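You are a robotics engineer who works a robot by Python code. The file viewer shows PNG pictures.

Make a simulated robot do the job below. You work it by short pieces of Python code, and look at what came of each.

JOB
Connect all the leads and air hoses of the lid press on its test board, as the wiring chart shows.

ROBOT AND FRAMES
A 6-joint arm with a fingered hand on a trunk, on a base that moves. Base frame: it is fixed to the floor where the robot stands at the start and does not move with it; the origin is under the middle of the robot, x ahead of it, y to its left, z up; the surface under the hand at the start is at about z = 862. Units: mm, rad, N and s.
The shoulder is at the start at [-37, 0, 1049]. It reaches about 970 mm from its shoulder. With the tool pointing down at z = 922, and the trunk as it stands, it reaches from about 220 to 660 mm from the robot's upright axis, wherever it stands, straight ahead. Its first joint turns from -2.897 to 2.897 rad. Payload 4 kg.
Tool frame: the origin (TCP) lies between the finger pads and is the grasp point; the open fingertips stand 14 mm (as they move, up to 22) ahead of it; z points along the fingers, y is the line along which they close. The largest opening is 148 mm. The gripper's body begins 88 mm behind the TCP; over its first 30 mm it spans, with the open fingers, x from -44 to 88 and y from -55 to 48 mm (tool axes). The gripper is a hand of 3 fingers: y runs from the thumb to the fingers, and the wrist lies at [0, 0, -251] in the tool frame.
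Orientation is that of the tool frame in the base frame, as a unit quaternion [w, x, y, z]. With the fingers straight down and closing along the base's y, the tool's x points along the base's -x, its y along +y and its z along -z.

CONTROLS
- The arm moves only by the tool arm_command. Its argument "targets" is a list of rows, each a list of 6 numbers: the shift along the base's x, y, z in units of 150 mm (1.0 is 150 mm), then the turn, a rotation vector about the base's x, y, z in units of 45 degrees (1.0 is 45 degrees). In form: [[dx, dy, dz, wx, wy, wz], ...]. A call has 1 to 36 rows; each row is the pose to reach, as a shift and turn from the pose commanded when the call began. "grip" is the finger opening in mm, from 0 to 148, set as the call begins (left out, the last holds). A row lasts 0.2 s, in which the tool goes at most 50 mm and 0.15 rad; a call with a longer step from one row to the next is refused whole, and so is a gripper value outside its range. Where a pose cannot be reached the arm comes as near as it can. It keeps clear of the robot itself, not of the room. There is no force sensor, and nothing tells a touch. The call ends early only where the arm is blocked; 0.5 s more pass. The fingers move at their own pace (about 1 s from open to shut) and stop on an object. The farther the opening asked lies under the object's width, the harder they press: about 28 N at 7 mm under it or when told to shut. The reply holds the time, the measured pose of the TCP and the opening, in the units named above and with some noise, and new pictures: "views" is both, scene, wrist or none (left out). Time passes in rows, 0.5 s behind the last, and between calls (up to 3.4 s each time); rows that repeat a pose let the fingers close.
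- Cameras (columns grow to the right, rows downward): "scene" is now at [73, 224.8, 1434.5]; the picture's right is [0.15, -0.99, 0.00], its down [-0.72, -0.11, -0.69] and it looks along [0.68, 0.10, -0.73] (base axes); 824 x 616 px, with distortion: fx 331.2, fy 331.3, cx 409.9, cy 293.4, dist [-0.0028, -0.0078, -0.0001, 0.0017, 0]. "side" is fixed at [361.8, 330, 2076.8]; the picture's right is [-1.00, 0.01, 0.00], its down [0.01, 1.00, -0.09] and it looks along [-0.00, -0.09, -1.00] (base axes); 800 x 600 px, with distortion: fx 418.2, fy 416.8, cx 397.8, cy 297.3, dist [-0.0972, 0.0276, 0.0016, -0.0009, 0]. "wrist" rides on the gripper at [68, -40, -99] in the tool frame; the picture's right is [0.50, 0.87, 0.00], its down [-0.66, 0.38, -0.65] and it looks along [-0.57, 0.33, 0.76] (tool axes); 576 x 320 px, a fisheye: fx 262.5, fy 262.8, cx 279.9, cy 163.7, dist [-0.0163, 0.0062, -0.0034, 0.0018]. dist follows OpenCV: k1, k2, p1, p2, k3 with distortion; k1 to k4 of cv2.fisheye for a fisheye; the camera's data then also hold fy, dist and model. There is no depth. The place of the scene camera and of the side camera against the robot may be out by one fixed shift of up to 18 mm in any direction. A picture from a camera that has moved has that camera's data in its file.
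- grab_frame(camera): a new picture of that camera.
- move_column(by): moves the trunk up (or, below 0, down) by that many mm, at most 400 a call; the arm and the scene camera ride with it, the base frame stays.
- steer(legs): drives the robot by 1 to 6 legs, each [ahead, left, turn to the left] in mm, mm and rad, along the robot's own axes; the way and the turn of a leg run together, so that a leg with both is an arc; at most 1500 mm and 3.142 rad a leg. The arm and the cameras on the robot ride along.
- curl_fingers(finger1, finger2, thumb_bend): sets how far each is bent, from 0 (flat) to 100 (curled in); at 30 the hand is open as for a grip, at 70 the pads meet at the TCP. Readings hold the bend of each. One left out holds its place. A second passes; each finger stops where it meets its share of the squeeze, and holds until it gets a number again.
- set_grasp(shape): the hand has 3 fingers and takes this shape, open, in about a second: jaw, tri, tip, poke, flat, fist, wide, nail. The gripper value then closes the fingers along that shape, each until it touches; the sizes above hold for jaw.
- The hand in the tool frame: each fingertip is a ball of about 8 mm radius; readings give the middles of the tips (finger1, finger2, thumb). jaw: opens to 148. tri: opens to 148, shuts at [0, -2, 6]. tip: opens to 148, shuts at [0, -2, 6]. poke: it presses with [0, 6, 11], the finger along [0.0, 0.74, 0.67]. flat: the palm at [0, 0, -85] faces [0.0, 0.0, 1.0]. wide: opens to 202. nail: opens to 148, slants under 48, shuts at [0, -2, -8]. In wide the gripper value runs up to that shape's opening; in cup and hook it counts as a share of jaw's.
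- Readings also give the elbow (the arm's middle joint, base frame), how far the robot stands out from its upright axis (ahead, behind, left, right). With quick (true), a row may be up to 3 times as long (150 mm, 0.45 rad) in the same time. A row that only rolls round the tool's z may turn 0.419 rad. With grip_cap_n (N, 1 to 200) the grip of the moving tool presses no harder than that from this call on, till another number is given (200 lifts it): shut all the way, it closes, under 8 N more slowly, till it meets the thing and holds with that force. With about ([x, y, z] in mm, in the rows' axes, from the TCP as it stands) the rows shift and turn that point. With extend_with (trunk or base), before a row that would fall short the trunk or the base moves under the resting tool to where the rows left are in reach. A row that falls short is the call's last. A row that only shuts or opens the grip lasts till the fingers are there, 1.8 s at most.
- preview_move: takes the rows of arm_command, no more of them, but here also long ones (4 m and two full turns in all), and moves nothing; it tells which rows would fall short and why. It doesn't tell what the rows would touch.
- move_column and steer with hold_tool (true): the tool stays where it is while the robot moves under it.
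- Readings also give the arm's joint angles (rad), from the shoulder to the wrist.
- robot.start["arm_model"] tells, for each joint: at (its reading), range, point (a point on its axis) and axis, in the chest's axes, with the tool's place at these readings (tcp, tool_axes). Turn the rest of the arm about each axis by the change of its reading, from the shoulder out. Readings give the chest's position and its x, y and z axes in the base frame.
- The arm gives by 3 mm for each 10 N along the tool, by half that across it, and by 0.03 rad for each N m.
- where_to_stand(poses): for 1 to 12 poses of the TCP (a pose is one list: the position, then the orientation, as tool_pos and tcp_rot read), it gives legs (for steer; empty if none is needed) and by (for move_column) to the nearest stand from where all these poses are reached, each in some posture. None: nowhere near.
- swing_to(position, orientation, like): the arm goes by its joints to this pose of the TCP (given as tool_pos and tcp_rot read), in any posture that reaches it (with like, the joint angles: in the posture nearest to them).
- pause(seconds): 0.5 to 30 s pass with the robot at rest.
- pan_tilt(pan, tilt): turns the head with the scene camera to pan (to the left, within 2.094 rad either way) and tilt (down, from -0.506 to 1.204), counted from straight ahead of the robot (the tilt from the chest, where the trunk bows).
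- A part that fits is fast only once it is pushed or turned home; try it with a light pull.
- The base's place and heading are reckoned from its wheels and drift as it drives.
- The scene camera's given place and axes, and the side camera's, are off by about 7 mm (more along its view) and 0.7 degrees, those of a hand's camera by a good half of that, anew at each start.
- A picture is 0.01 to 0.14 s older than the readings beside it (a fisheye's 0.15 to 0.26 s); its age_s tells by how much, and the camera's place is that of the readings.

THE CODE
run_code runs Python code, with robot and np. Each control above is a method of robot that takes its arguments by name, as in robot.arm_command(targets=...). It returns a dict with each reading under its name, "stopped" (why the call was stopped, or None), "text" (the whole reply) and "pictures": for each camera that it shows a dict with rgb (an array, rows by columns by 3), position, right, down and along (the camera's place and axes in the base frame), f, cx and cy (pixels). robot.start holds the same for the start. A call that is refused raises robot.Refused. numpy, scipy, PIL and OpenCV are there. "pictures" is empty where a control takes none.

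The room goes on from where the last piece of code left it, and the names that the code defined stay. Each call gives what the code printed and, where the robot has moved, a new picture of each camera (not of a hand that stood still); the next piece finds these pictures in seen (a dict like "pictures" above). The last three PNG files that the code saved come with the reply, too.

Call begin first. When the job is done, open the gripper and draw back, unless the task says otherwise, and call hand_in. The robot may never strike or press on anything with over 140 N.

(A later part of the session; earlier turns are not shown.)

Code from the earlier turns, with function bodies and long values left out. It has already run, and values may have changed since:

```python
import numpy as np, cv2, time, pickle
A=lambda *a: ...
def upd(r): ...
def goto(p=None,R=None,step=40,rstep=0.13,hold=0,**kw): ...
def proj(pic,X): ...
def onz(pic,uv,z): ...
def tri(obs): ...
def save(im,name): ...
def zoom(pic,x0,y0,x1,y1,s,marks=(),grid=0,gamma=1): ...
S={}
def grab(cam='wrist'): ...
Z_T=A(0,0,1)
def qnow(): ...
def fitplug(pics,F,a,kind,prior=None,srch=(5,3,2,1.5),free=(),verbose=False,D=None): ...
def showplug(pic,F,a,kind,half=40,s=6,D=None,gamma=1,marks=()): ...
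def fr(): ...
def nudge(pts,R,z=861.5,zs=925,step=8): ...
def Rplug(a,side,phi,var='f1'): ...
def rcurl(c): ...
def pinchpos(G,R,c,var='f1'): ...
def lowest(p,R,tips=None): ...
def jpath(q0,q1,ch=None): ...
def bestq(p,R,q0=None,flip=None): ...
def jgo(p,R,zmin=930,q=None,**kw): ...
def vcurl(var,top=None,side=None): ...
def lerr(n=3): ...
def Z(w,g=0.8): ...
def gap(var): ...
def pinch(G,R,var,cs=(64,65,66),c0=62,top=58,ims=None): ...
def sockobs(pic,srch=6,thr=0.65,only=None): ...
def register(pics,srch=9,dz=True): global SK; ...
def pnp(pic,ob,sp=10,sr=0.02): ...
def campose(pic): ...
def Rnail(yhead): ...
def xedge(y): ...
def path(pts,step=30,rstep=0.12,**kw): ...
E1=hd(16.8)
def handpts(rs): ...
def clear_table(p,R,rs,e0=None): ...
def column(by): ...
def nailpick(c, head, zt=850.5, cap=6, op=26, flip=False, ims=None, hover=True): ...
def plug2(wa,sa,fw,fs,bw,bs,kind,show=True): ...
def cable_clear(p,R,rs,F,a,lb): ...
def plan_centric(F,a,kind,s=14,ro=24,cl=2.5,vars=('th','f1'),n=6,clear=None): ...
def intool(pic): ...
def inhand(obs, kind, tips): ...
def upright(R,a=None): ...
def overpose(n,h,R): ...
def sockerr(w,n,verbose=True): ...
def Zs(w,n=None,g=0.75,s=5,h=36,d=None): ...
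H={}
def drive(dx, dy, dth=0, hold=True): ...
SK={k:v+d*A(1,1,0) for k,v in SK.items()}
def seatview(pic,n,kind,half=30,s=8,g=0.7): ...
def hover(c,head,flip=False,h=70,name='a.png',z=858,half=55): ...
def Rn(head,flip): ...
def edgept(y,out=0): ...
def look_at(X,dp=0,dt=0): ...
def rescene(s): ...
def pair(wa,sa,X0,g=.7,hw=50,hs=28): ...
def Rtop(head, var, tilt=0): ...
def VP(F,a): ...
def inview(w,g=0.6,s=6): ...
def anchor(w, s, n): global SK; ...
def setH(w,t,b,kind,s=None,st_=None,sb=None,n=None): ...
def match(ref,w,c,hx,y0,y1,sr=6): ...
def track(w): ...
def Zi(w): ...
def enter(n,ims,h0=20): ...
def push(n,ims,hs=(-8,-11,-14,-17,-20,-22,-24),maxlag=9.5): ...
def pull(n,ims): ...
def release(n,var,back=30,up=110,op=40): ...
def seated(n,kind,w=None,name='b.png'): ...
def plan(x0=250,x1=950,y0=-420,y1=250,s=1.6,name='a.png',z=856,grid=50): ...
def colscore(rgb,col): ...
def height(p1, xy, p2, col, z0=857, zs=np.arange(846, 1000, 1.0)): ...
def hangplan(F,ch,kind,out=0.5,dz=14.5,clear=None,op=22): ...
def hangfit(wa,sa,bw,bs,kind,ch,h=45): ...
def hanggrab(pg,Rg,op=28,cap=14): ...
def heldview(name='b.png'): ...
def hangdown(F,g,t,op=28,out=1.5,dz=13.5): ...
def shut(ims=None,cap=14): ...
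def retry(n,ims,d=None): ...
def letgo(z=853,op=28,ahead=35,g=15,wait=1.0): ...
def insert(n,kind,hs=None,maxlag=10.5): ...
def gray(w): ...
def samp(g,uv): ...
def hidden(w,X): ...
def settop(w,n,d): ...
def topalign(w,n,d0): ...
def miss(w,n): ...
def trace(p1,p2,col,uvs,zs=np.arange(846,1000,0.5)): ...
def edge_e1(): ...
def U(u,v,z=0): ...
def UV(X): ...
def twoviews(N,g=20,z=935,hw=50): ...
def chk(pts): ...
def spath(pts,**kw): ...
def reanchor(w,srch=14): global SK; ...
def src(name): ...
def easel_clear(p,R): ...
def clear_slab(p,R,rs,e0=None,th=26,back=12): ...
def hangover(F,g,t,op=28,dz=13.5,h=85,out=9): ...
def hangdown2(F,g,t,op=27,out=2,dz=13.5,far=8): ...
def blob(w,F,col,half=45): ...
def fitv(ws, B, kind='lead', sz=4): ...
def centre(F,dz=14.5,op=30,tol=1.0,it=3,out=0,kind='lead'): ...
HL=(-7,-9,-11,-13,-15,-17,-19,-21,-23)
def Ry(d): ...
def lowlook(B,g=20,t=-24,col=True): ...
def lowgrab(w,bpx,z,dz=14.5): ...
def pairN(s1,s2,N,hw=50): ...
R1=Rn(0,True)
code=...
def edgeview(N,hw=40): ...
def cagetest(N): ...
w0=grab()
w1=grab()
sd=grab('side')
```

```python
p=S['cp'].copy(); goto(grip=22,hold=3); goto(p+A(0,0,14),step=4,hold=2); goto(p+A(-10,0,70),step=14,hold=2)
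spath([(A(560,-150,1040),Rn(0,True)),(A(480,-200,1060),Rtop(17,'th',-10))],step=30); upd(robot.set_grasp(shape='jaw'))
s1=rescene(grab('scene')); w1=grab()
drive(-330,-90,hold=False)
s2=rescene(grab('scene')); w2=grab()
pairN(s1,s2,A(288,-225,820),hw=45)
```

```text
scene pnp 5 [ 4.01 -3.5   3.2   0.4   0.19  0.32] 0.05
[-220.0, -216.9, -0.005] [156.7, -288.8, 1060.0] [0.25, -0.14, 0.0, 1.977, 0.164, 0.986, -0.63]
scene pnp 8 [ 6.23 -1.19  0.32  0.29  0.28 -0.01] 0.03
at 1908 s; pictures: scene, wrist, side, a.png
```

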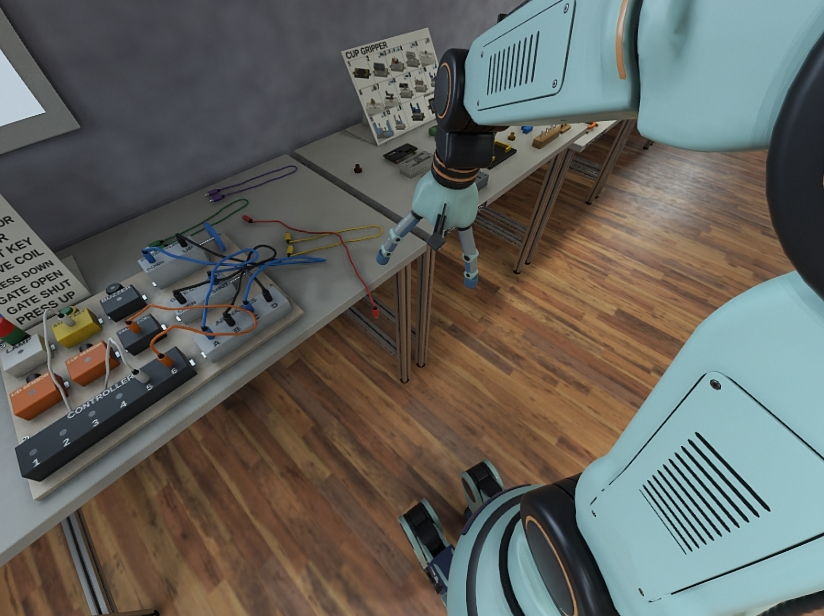

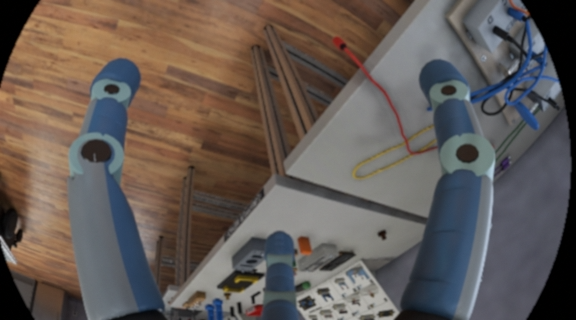

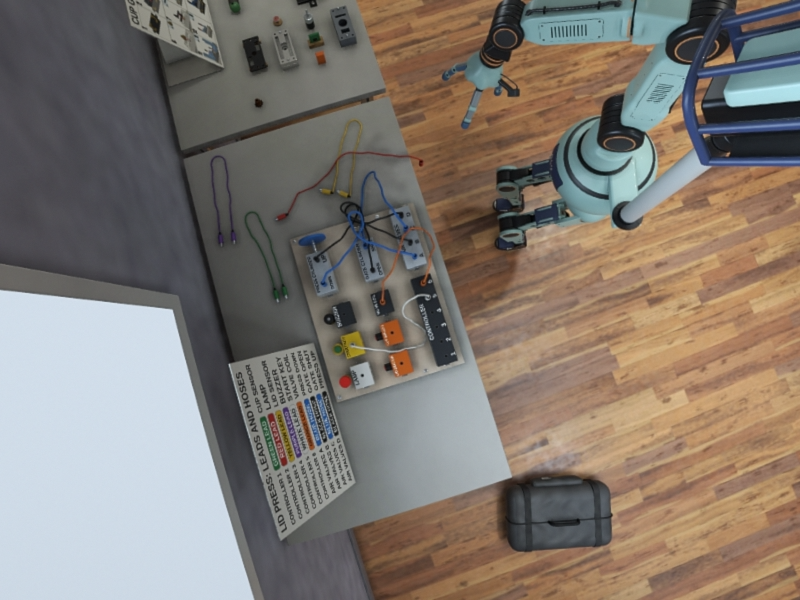

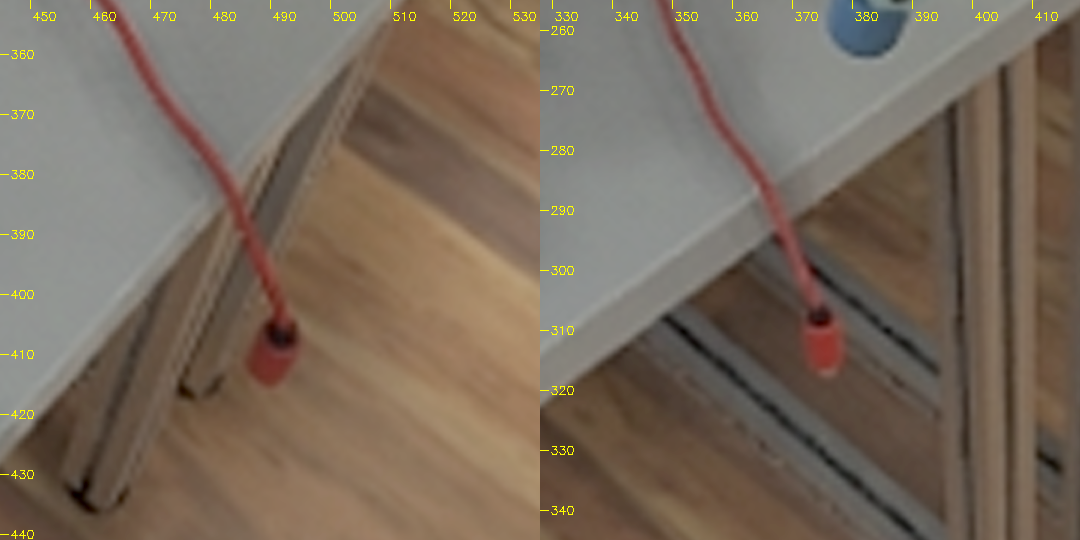

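```python
B,res=tri([(s1,(491.5,407.5)),(s2,(374.7,308.7))]); print(B,res,UV(B))
for t in (-6,-10,-14):
    Rg=Rtop(5,'th',t); pg=B-A(0,0,10.5)-Rg@(6*Z_T); print(t,[round(clear_slab(pg-o*E1,Rg,[r]*3,back=200),1) for o,r in ((0,21),(0,37.5),(12,37.5))])
w=lowlook(B,g=7,t=-10,col=False); print(qnow())
```

```text
[ 273.49 -220.07  806.74] [0.59 0.59] [ -42.5 -289.7  806.7]
-6 [4.8, 1.7, 13.7]
-10 [8.1, 5.1, 17.1]
-14 [11.5, 7.5, 19.5]
uv [ -42.5 -289.7  806.7] clear 9.4
[array([ 0.01,  0.49,  1.89,  0.06,  0.41, -0.19]), array([ 0.05,  0.35,  2.07,  0.11,  0.37, -0.27])]
[ 0.04  0.35  2.07  0.1   0.36 -0.26]
at 1912 s; pictures: scene, wrist, side, a.png
```

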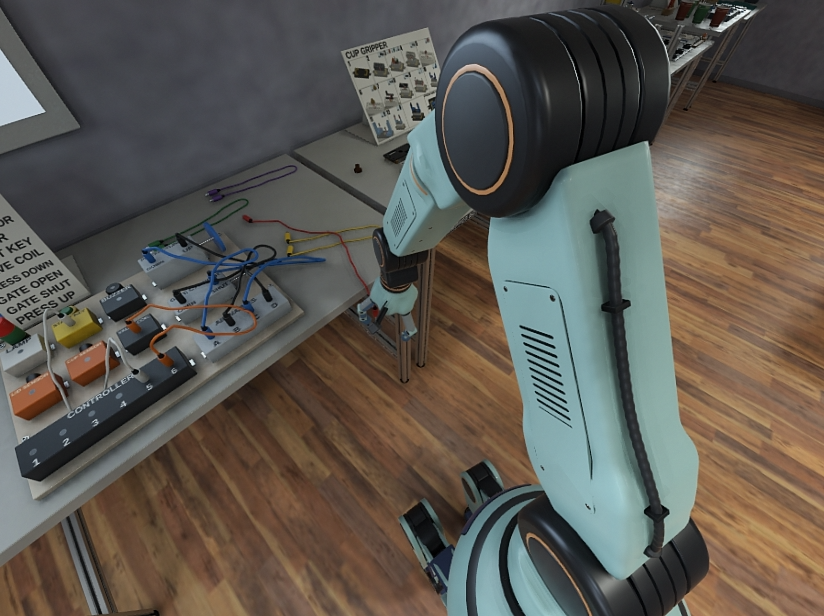

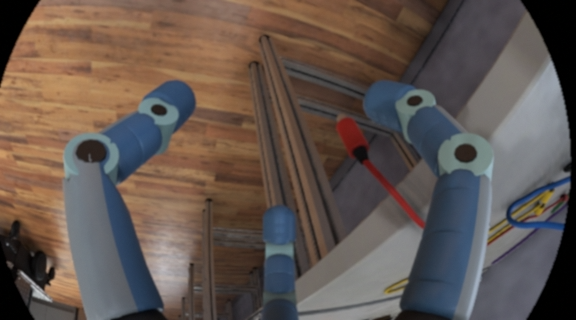

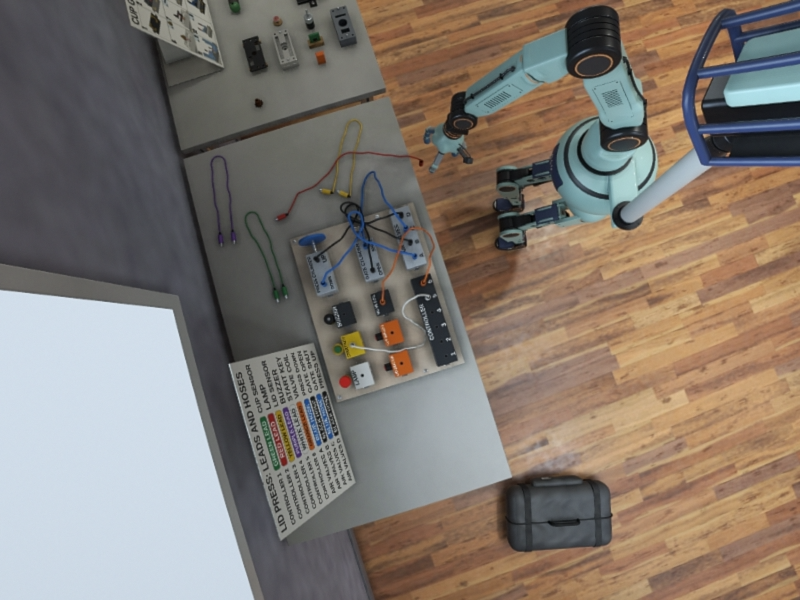

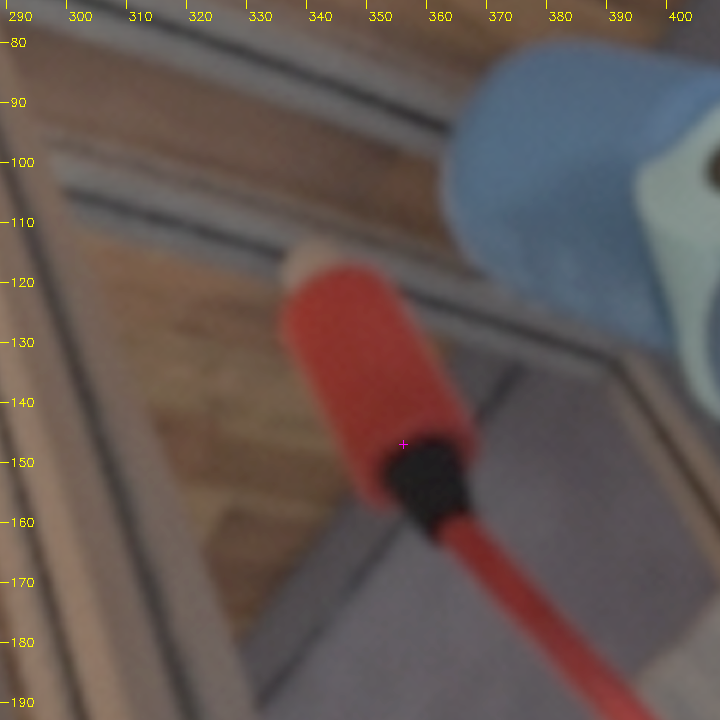

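```python
F=lowgrab(w,(359,150.5),808); print(qnow())
```

```text
[ 276.34 -220.82  781.81] 25
[ 276.38 -220.59  780.65] 23
[ 275.09 -220.29  780.16] 25
[ 276.3  -220.99  779.89] 26 tool [-1.03  1.04  6.51]
[ 275.32 -220.58  778.84] 29 tool [-0.6  -0.1   7.56]
1.6765610625568446
r [12.53 13.16 13.6 ] z [6.  5.9 6.5] bend [67.0, 68.0, 67.0] world z [796.03 796.19 791.99]
r [11.31 12.39 11.5 ] z [6.2 4.8 5. ] bend [68.0, 68.0, 67.0] world z [795.71 797.3  793.84]
r 11.735533333333334
[ 0.01  0.5   1.88  0.06  0.41 -0.19]
at 1922 s; pictures: scene, wrist, side, a.png, b.png
```

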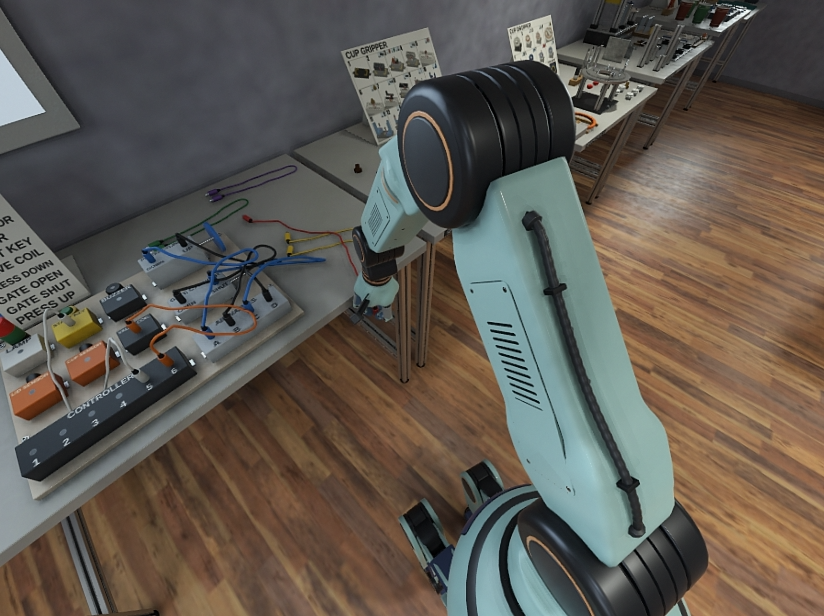

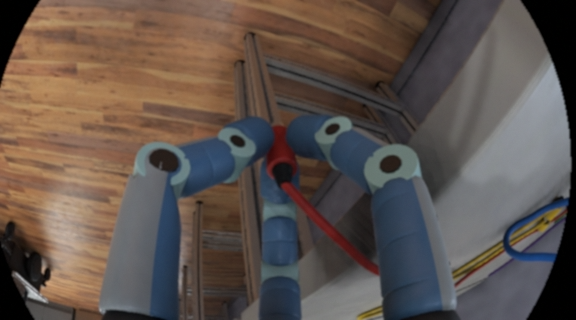

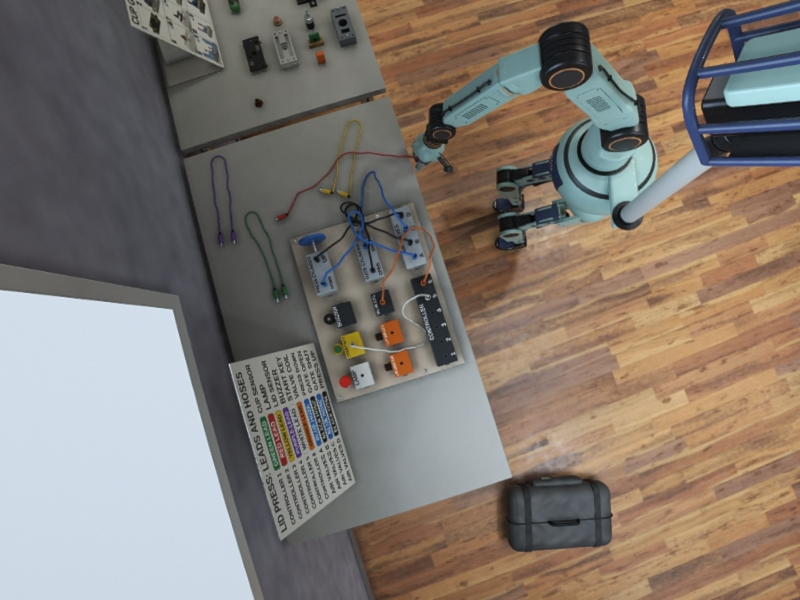

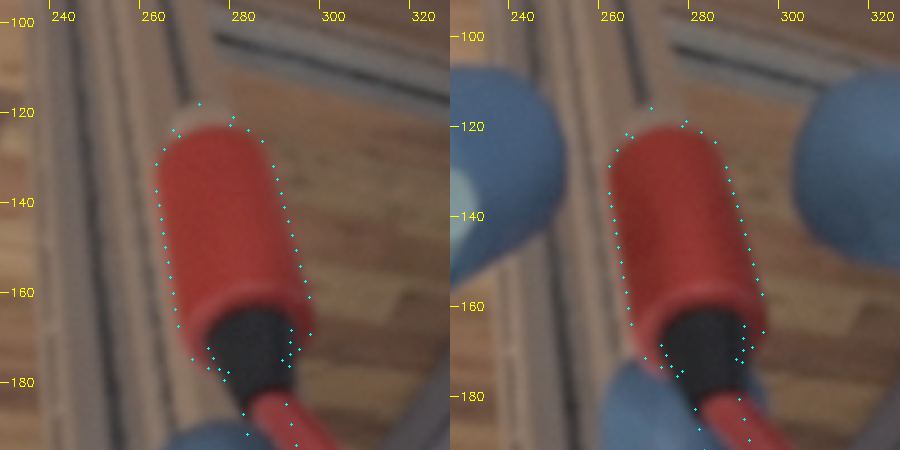

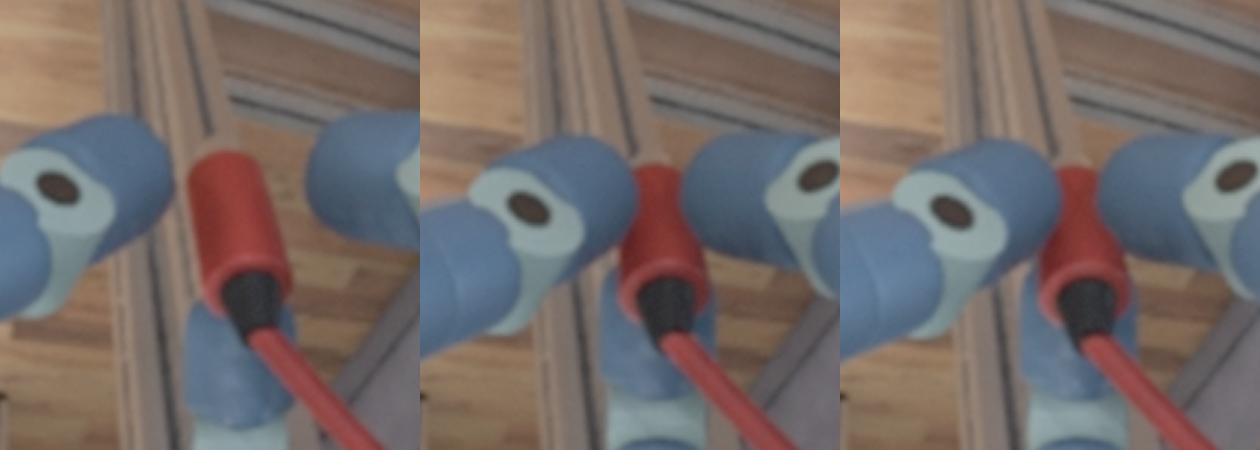

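```python
R=S['cR'].copy(); p=S['cp'].copy()
spath([(p-4*E1+A(0,0,40),R),(p+A(0,0,110),R),(A(310,-210,1020),R)],step=14)
drive(150,50)
spath([(A(440,-180,1190),Rtop(10,'th',-18))],step=16)
drive(140,25)
spath([(A(560,-140,1290),Rtop(10,'th',-25)),(A(545,-150,1375),Rtop(10,'th',-28))],step=12); goto(hold=3); fr(); save(Z(grab(),0.6),'a.png')
```

```text
[-65.8, -173.0, -0.011] [309.1, -212.7, 1019.8] [0.136, -0.113, 0.0, 2.066, 0.094, 0.845, -0.319]
[70.6, -150.2, -0.007] [441.6, -180.0, 1190.7] [0.173, -0.318, 0.0, 1.806, 0.148, 1.182, -0.387]
r [11.31 10.82 11.5 ] z [6.2 5.  5. ] bend [68.0, 68.0, 67.0] world z [1371.1  1371.52 1364.  ]
at 1943 s; pictures: scene, wrist, side, a.png
```

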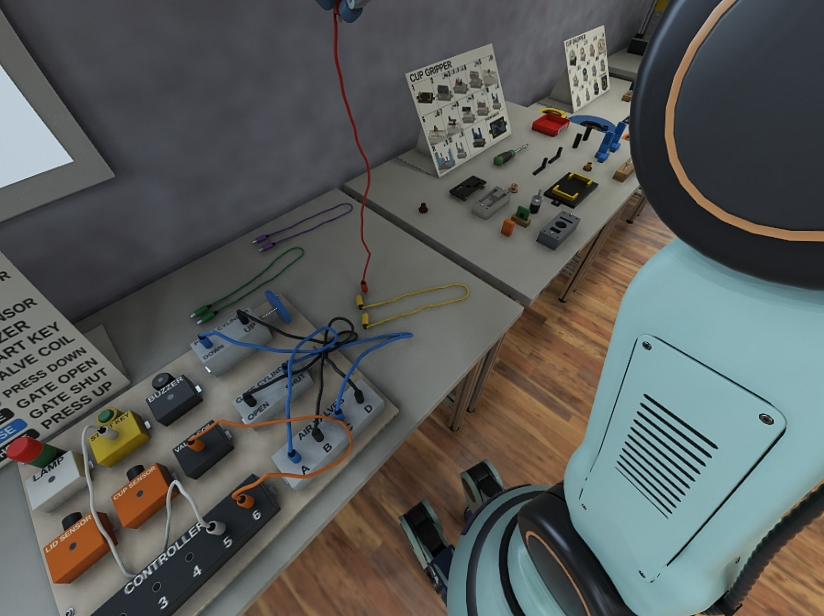

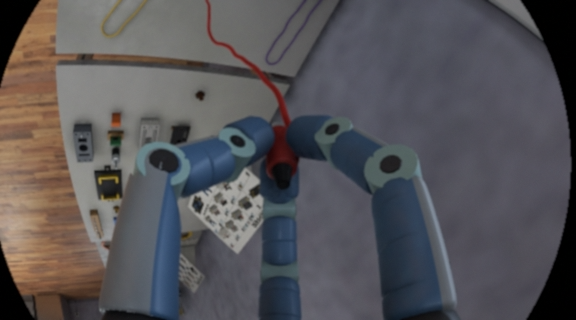

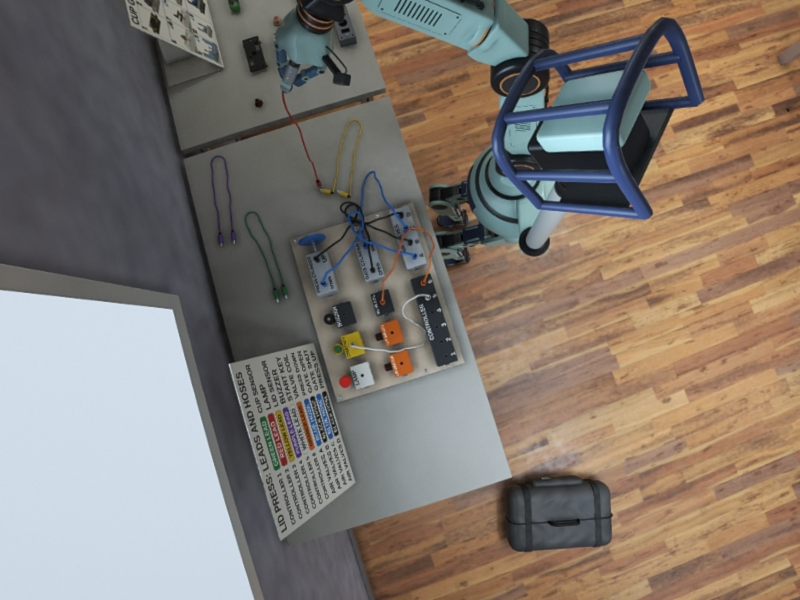

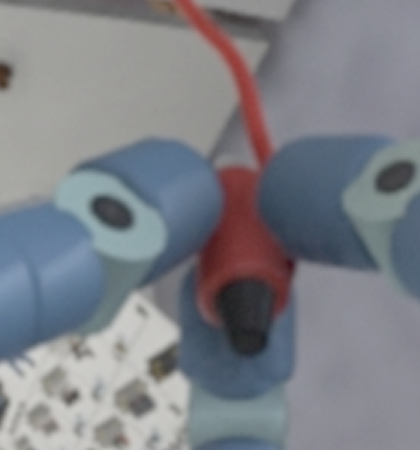

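```python
R=S['cR'].copy()
spath([(A(510,-165,1415),R)],step=10)
drive(-20,-70,hold=False); drive(-250,0,hold=False); print(UV(S['p']))
spath([(S['cp']+A(-90,20,0),R)],step=14)
d=U(-75,385,0)-S['p']; print(d)
drive(d[0],d[1],hold=False); print(UV(S['p']))
spath([(U(-60,385,1250),Rtop(20,'th',-20)),(U(-45,385,1130),Rtop(40,'th',-8)),(U(0,380,1120),Rtop(130,'th',0)),(U(130,350,1070),Rtop(140,'th',0))],step=18)
print(qnow())
b=S['r']['robot x, y, heading']; drive(-70-b[0],400-b[1])
n='LAMP'
spath([(U(240,320,1040),Rtop(143,'th',0))],step=16); goto(hold=3); print(qnow()); fr()
w=grab(); s=rescene(grab('scene'))
ims=[]
for p_ in (w,s):
    c=proj(p_,U(365,294,950))[0]; x,y=int(c[0]),int(c[1]); ims.append(zoom(p_,x-40,y-40,x+40,y+40,7,grid=10,gamma=0.8))
save(np.hstack(ims),'a.png')
```

```text
[54.4, -216.6, -0.007] [490.2, -234.7, 1415.8] [0.141, -0.024, 0.0, 0.826, 0.171, 1.691, -0.255]
[-198.4, -217.1, -0.004] [238.6, -234.4, 1414.0] [0.141, -0.024, 0.0, 0.826, 0.171, 1.691, -0.255]
[ -80.1 -293.4 1414. ]
[ -100.4    629.87 -1414.2 ]
[-301.0, 419.9, 0.004] [48.5, 426.2, 1413.7] [0.098, -0.295, 0.0, 1.14, 0.143, 1.646, -0.22]
[ -71.1  394.  1413.7]
[-0.04  0.42  1.12 -0.01  1.42 -2.4 ]
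[-68.7, 401.0, 0.004] [255.9, 444.4, 1070.1] [-0.136, -0.204, 0.0, 2.005, -0.03, 1.159, -2.286]
[-0.1   0.11  1.7  -0.02  1.15 -2.38]
r [11.31 10.82 11.5 ] z [6.2 5.  5. ] bend [68.0, 68.0, 67.0] world z [1031.32 1032.49 1032.49]
scene pnp 8 [ 2.62  1.62 -1.95 -0.08  1.07 -0.11] 0.06
at 1976 s; pictures: scene, wrist, side, a.png
```

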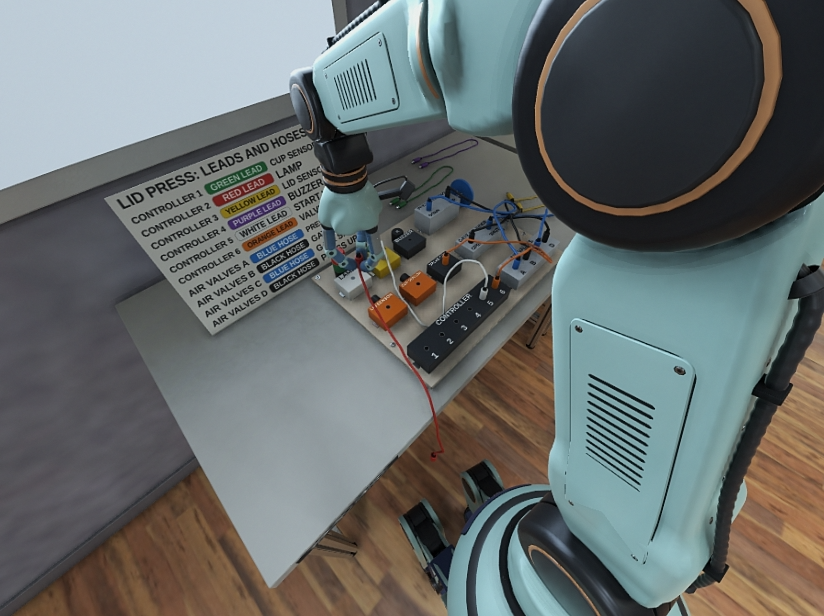

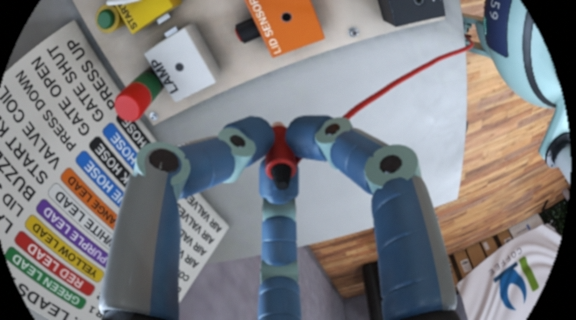

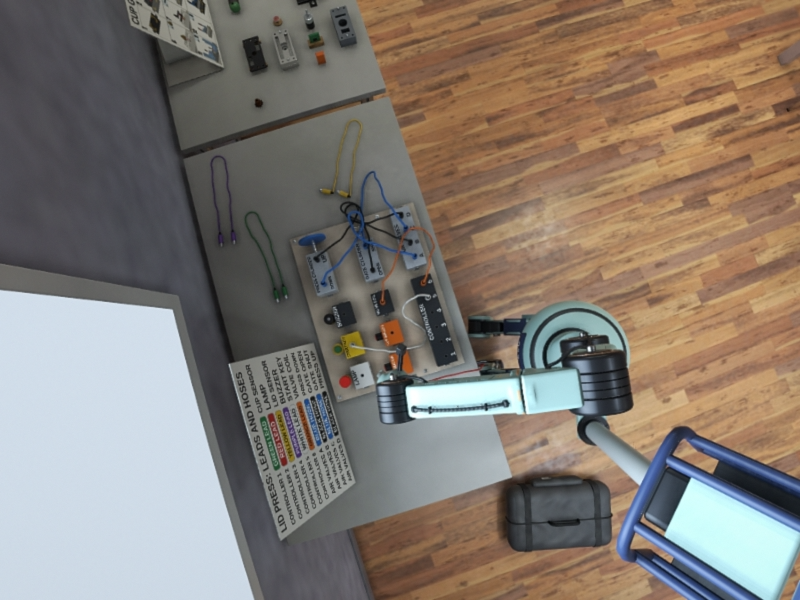

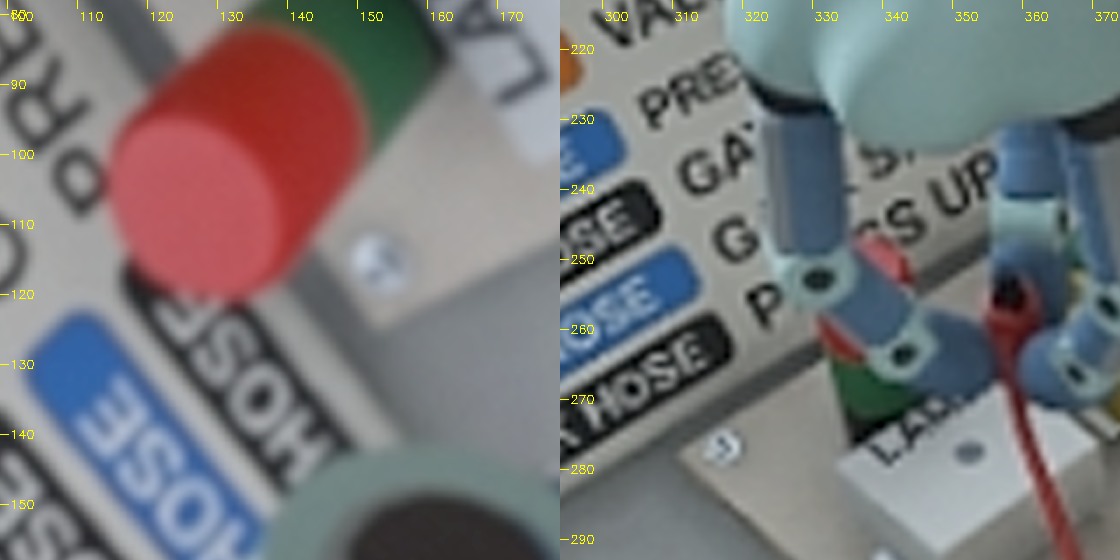

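```python
reanchor(w)
for z in (945,955,965,975): print(z,UV(onz(w,(126.5,108),z)),UV(onz(s,(336.5,251.5),z)))
X,res=tri([(w,(126.5,108)),(s,(336.5,251.5))]); print(UV(X),res,UV(SK['LAMP']))
print(np.linalg.norm(onz(w,(117,99),X[2])-onz(w,(136.5,117),X[2])))
TOW=X
```

```text
reanchor ['LID', 'LAMP'] [ 4.73 -1.78  0.  ]
945 [370.3 279.7 945. ] [366.7 285.3 945. ]
955 [361.6 278.1 955. ] [357.  290.8 955. ]
965 [352.8 276.4 965. ] [347.4 296.3 965. ]
975 [344.  274.8 975. ] [337.8 301.8 975. ]
[375.9 280.7 937. ] [1.13 1.13] [329.4 281.4 892.5]
26.63450729131091
at 1976 s; pictures: none, as the robot has not moved
```

```python
spath([(SK[n]+A(0,0,88),Rtop(143,'th',0))],step=14); goto(hold=3); print(qnow())
w,s=heldview('a.png')
```

```text
[-0.06  0.41  1.4  -0.01  1.15 -2.42]
scene pnp 8 [ 1.56 -1.73  0.76  0.14  1.19 -0.26] 0.06
at 1980 s; pictures: scene, wrist, side, a.png
```

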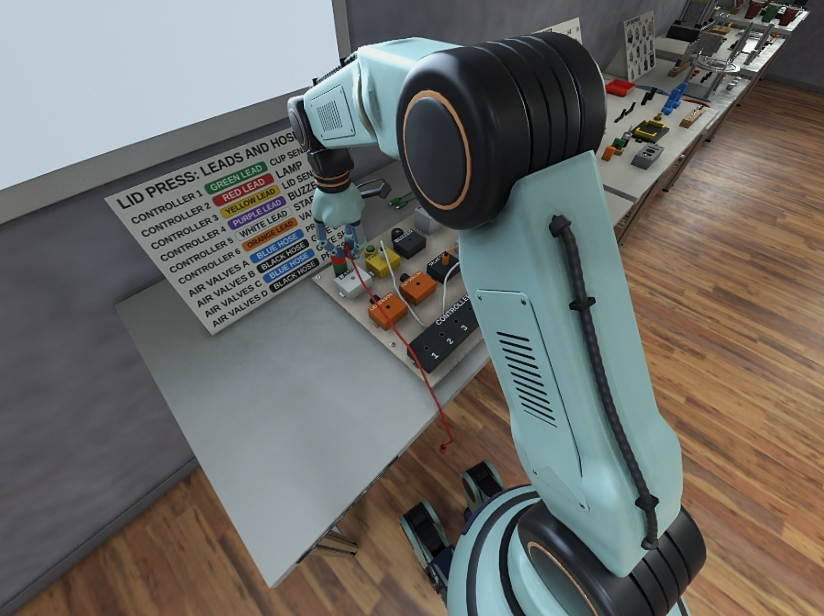

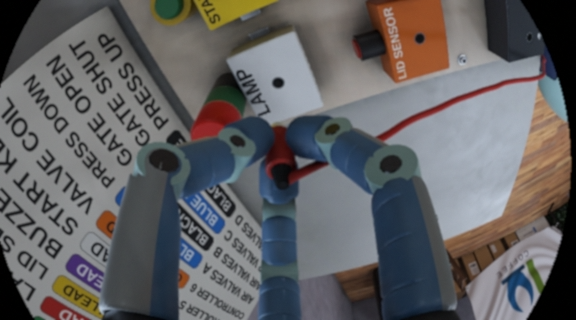

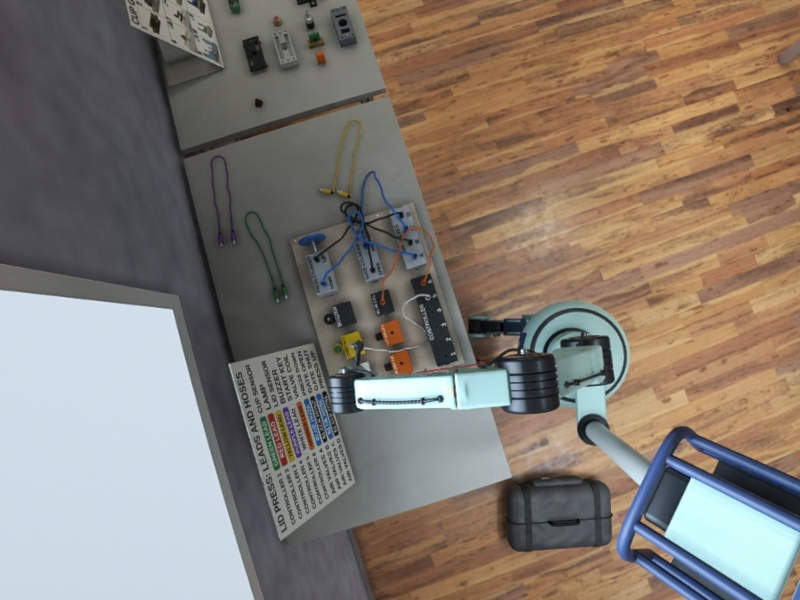

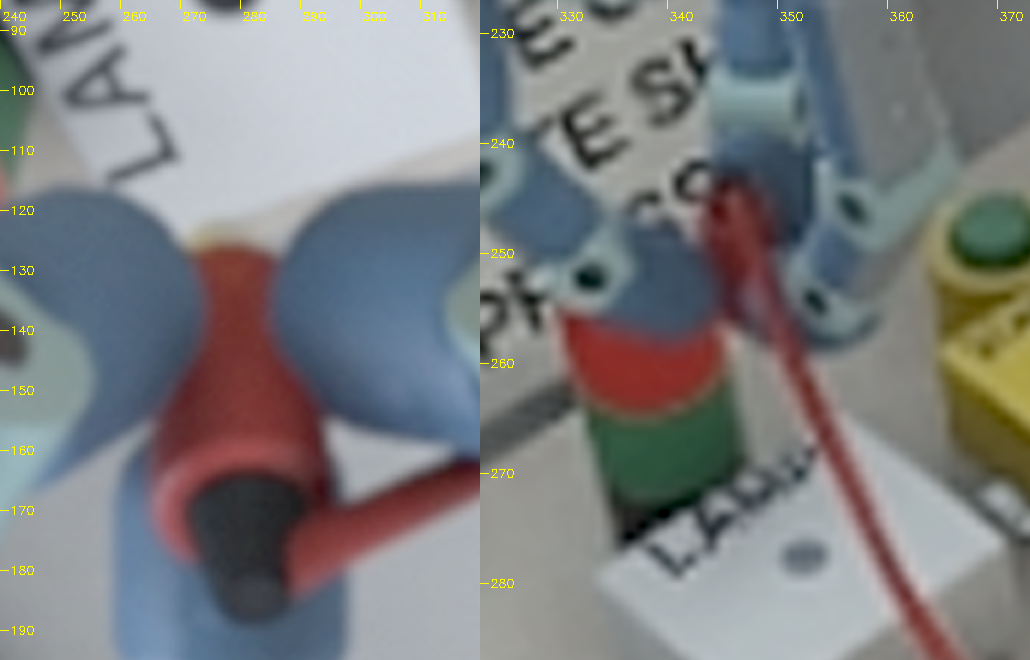

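```python
reanchor(w); H.pop('top',None); H.pop('d',None)
setH(w,(277.3,129),(280.3,169.5),'lead',s,None,(346.3,246.6),n)
wi=intool(w); Ft=H['T']-H['a']*12
cen=A(w['tips']).mean(0)
def prc(F_,a_): v=cen-F_; return (v-a_*(a_@v))/1.0
F5,a5,_=fitplug([wi],Ft,H['a'],'lead',prior=prc,srch=(2,1.5,1.5),verbose=True); print(F5+12*a5,a5,H['T'],H['a'])
save(np.hstack([showplug(wi,Ft,H['a'],'lead',half=45,s=7,gamma=0.7),showplug(wi,F5,a5,'lead',half=45,s=7,gamma=0.7)]),'a.png')
```

```text
reanchor ['C1', 'LID', 'LAMP'] [-0.48 -1.2   0.  ]
scene pnp 8 [ 2.75 -1.4   0.39  0.09  1.35 -0.32] 0.06
tip [-1.2  -0.9  25.35] back [-0.12  0.39 -7.8 ] axis [-0.03 -0.04  1.  ] tilt 2.9 cost 0.6 sd [0.65 0.47 0.93]
cost 3.8 n 20 {}
[-0.13  1.27 27.57] [-0.03  0.03  1.  ] [-1.32 -1.05 29.14] [-0.03 -0.04  1.  ]
at 1980 s; pictures: a.png
```

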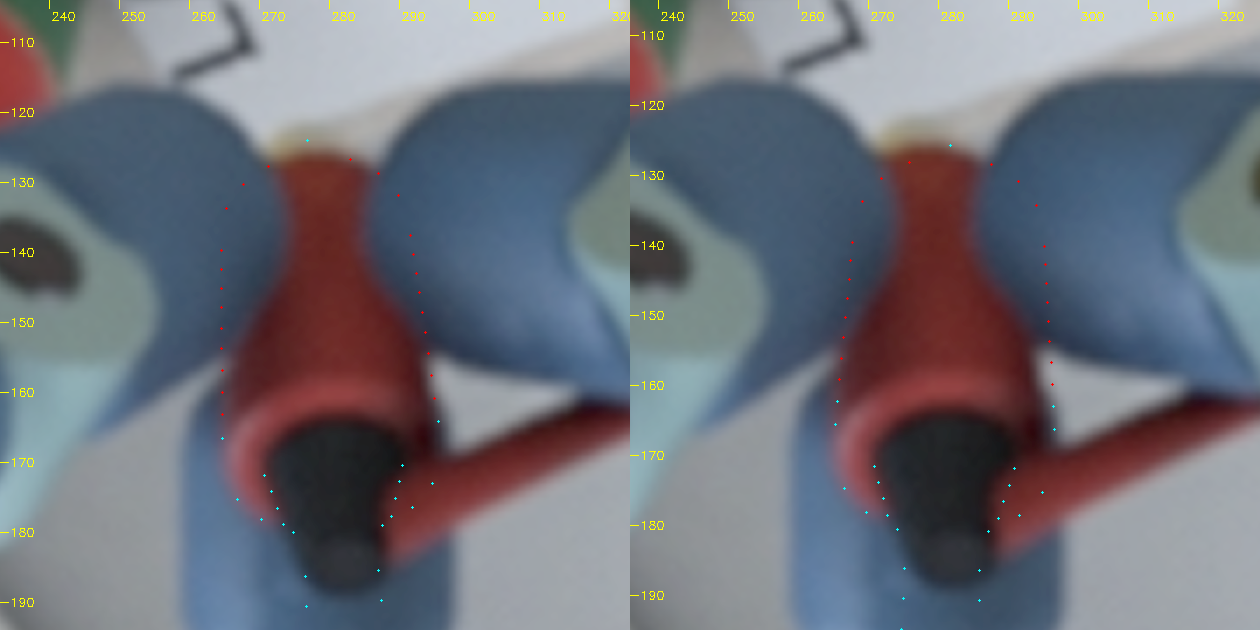

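```python
H['t']=A(277.3,128); ok=insert(n,'lead',HL,8.5); fr()
```

```text
track [0.25 0.25] 0.99 [-0.25  0.  ] 0.99
miss [  1.34   0.32 -19.63]
track [0.25 0.  ] 0.99 [ 0.   -0.25] 0.99
miss [ -0.27  -0.12 -10.57]
miss [-0.09  0.5  -5.6 ]
at -5: miss [ 0.11 -0.73  4.26] lag 1.1 back moved [ 0.  -0.5] 0.98
-7 lag 1.9 hand depth 5.4 slip [ 0.25 -0.75] 0.98
-9 lag 2.4 hand depth 7.0 slip [ 0.   -0.25] 0.98
-11 lag 2.5 hand depth 8.8 slip [ 0.   -0.25] 0.97
-13 lag 4.0 hand depth 9.3 slip [0.   0.25] 0.98
-15 lag 4.0 hand depth 11.3 slip [-0.25  0.  ] 0.97
-17 lag 2.8 hand depth 14.4 slip [-0.25  0.5 ] 0.98
-19 lag 4.4 hand depth 14.8 slip [0.   0.75] 0.98
-21 lag 6.8 hand depth 14.5 slip [-0.25  1.  ] 0.98
-23 lag 8.5 hand depth 14.8 slip [-0.5   1.75] 0.97
pull 0.5 lag 1.1 hand depth 13.5
pull 3.0 lag -1.0 hand depth 13.1
pull 0.5 lag 1.1 hand depth 13.5
True
r [11.72 11.3  11.5 ] z [4.9 6.8 5. ] bend [68.0, 68.0, 67.0] world z [903.67 901.19 902.73]
at 1996 s; pictures: scene, wrist, side, a.png
```

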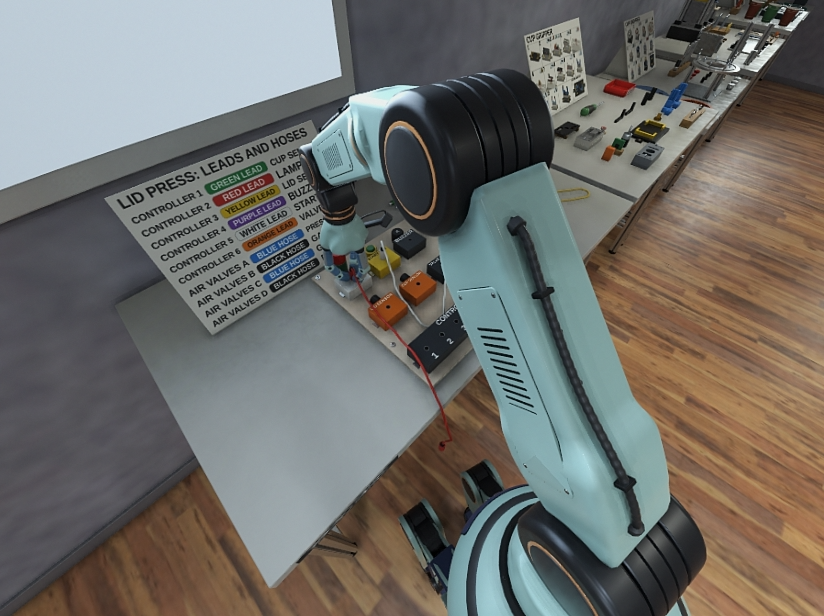

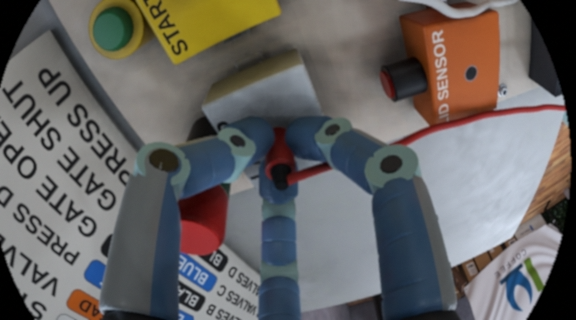

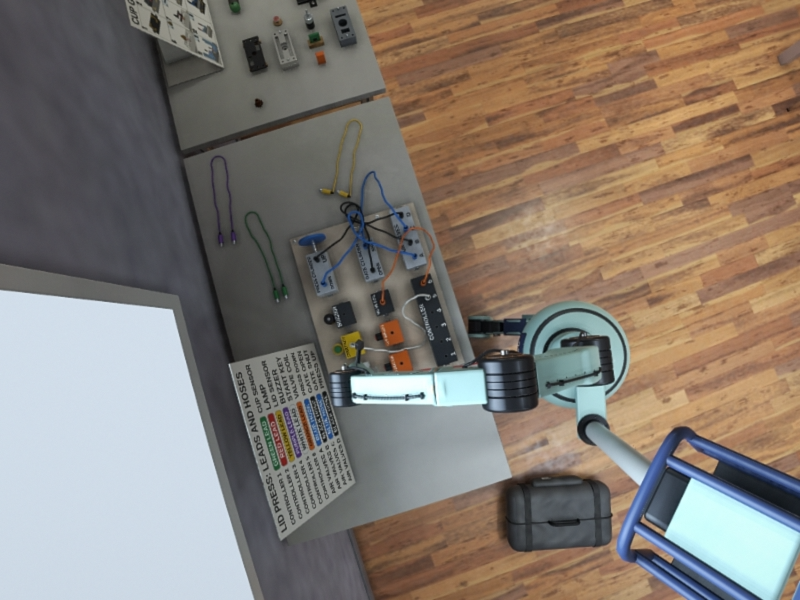

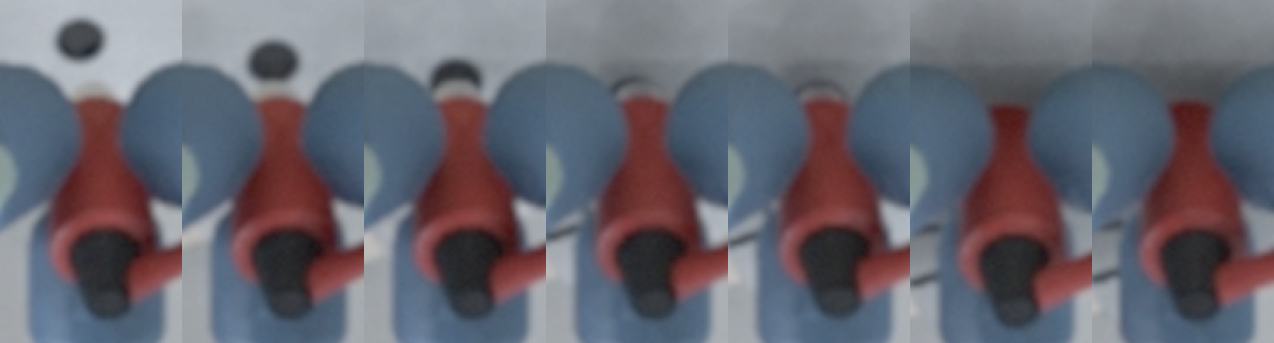

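```python
release(n,'th',back=0,up=75,op=28); goto(grip=60,hold=4); seated(n,'lead')
p=S['cp'].copy()
spath([(p+A(0,0,60),S['cR']),(U(200,230,1090),Rtop(80,'th',-5)),(U(110,170,1090),Rtop(17,'th',-15))],step=35); upd(robot.pause(seconds=6))
s1=rescene(grab('scene'))
drive(-420,-50,hold=False); upd(robot.pause(seconds=3))
s2=rescene(grab('scene'))
pairN(s1,s2,U(-25,375,740))
```

```text
scene pnp 6 [ 2.59 -1.08  0.93  0.19  1.43 -0.5 ] 0.04
LAMP front face above the top: -1.3 mm
scene pnp 7 [ 2.92 -0.92  1.16  0.25  1.26 -0.53] 0.04
[-480.8, 350.9, 0.011] [-128.9, 214.8, 1089.0] [0.524, -0.187, 0.0, 1.974, 0.323, 1.031, -0.941]
scene pnp 6 [ 4.8   1.38 -0.75  0.7   1.1  -0.59] 0.07
at 2018 s; pictures: scene, wrist, side, b.png, a.png
```

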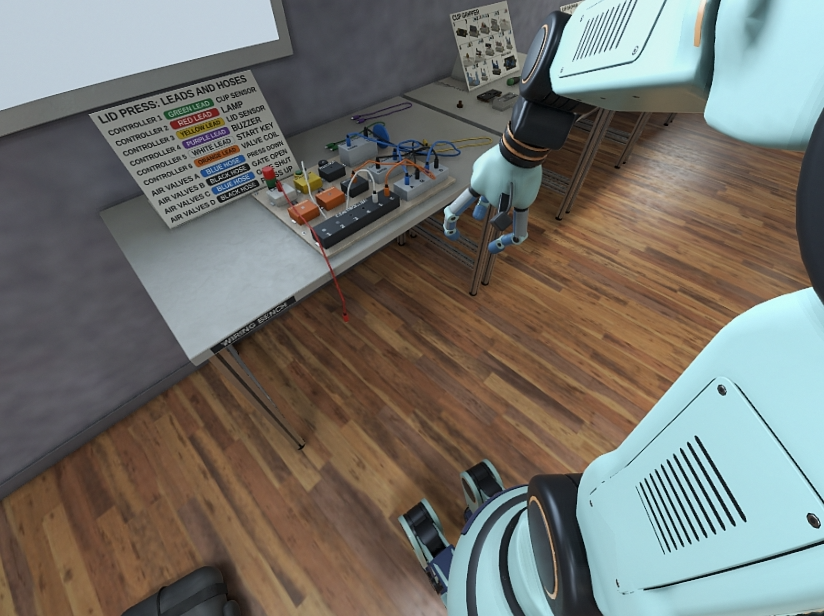

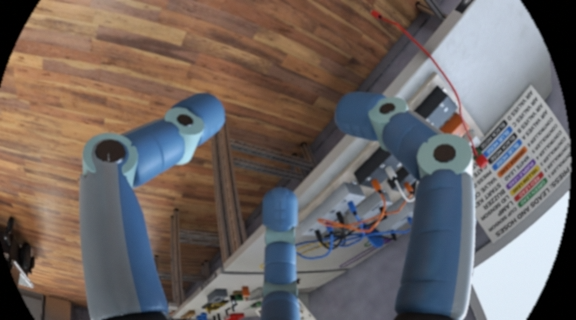

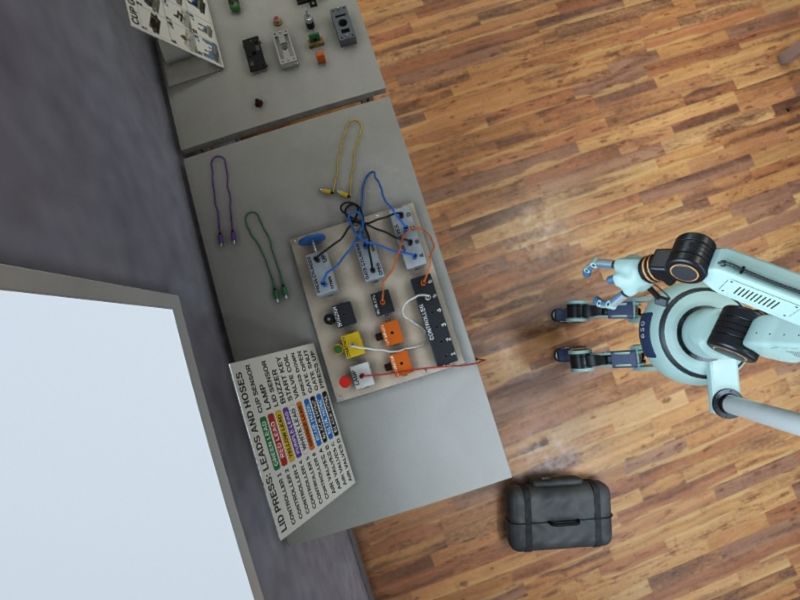

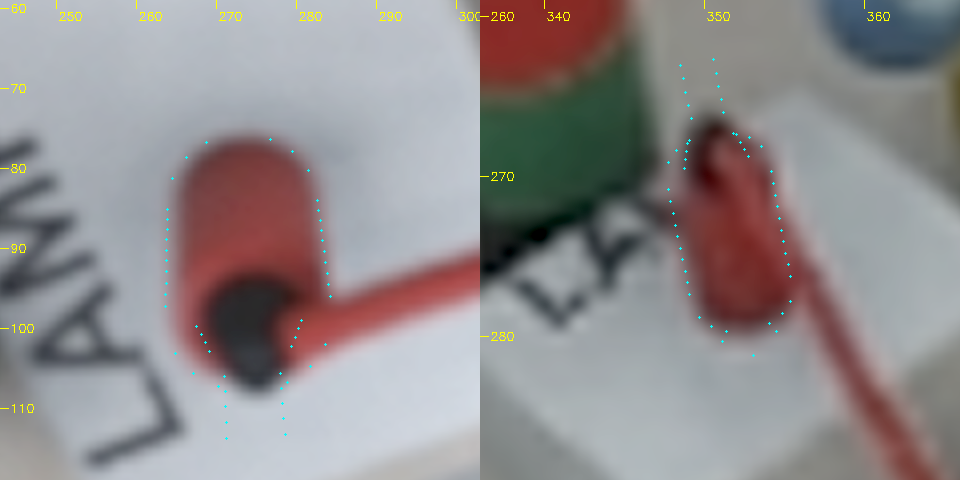

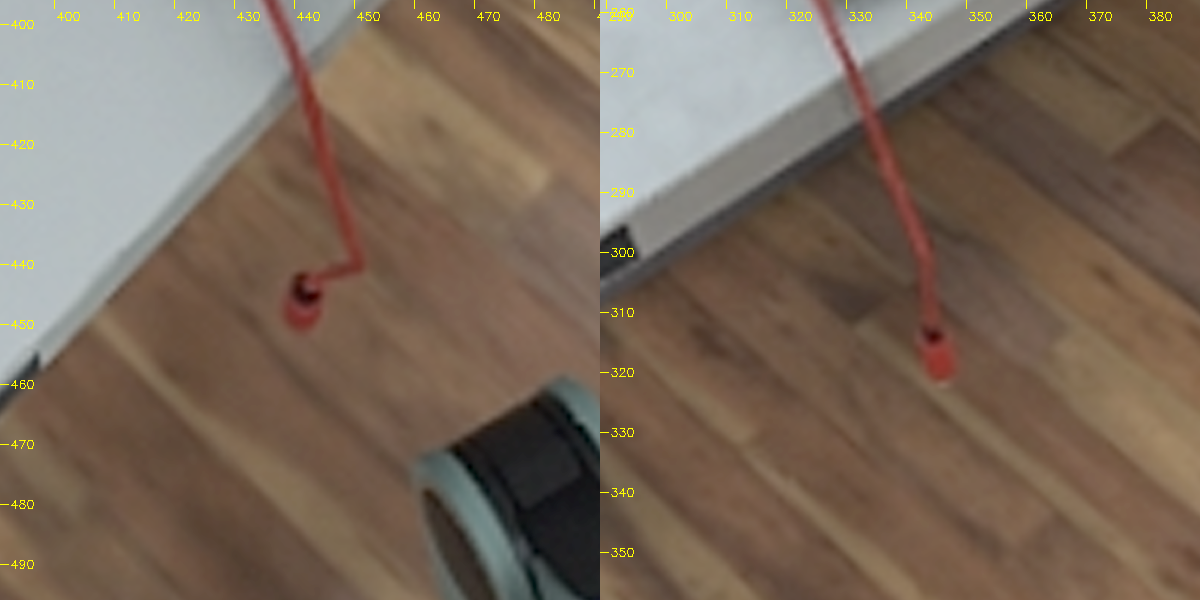

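```python
B,res=tri([(s1,(441.6,445.3)),(s2,(344.8,314.7))]); print(B,res)
K,res=tri([(s1,(450.5,440)),(s2,(343.3,300))]); print(UV(K),res)
w=lowlook(B,g=15,t=-27); print(qnow())
```

```text
[111.58 410.06 690.93] [0.69 0.69]
[-33.4 362.4 772.1] [0.52 0.52]
uv [-17.9 360.3 690.9] clear 43.1
[-543.9, 350.8, 951.6] [-95.0, 222.0]
[array([-0.05,  0.58,  1.77,  0.65,  0.14, -0.83]), array([-0.02,  0.44,  1.97,  1.13,  0.11, -1.34])]
[-0.02  0.44  1.97  1.14  0.12 -1.34]
at 2027 s; pictures: scene, wrist, side, a.png
```

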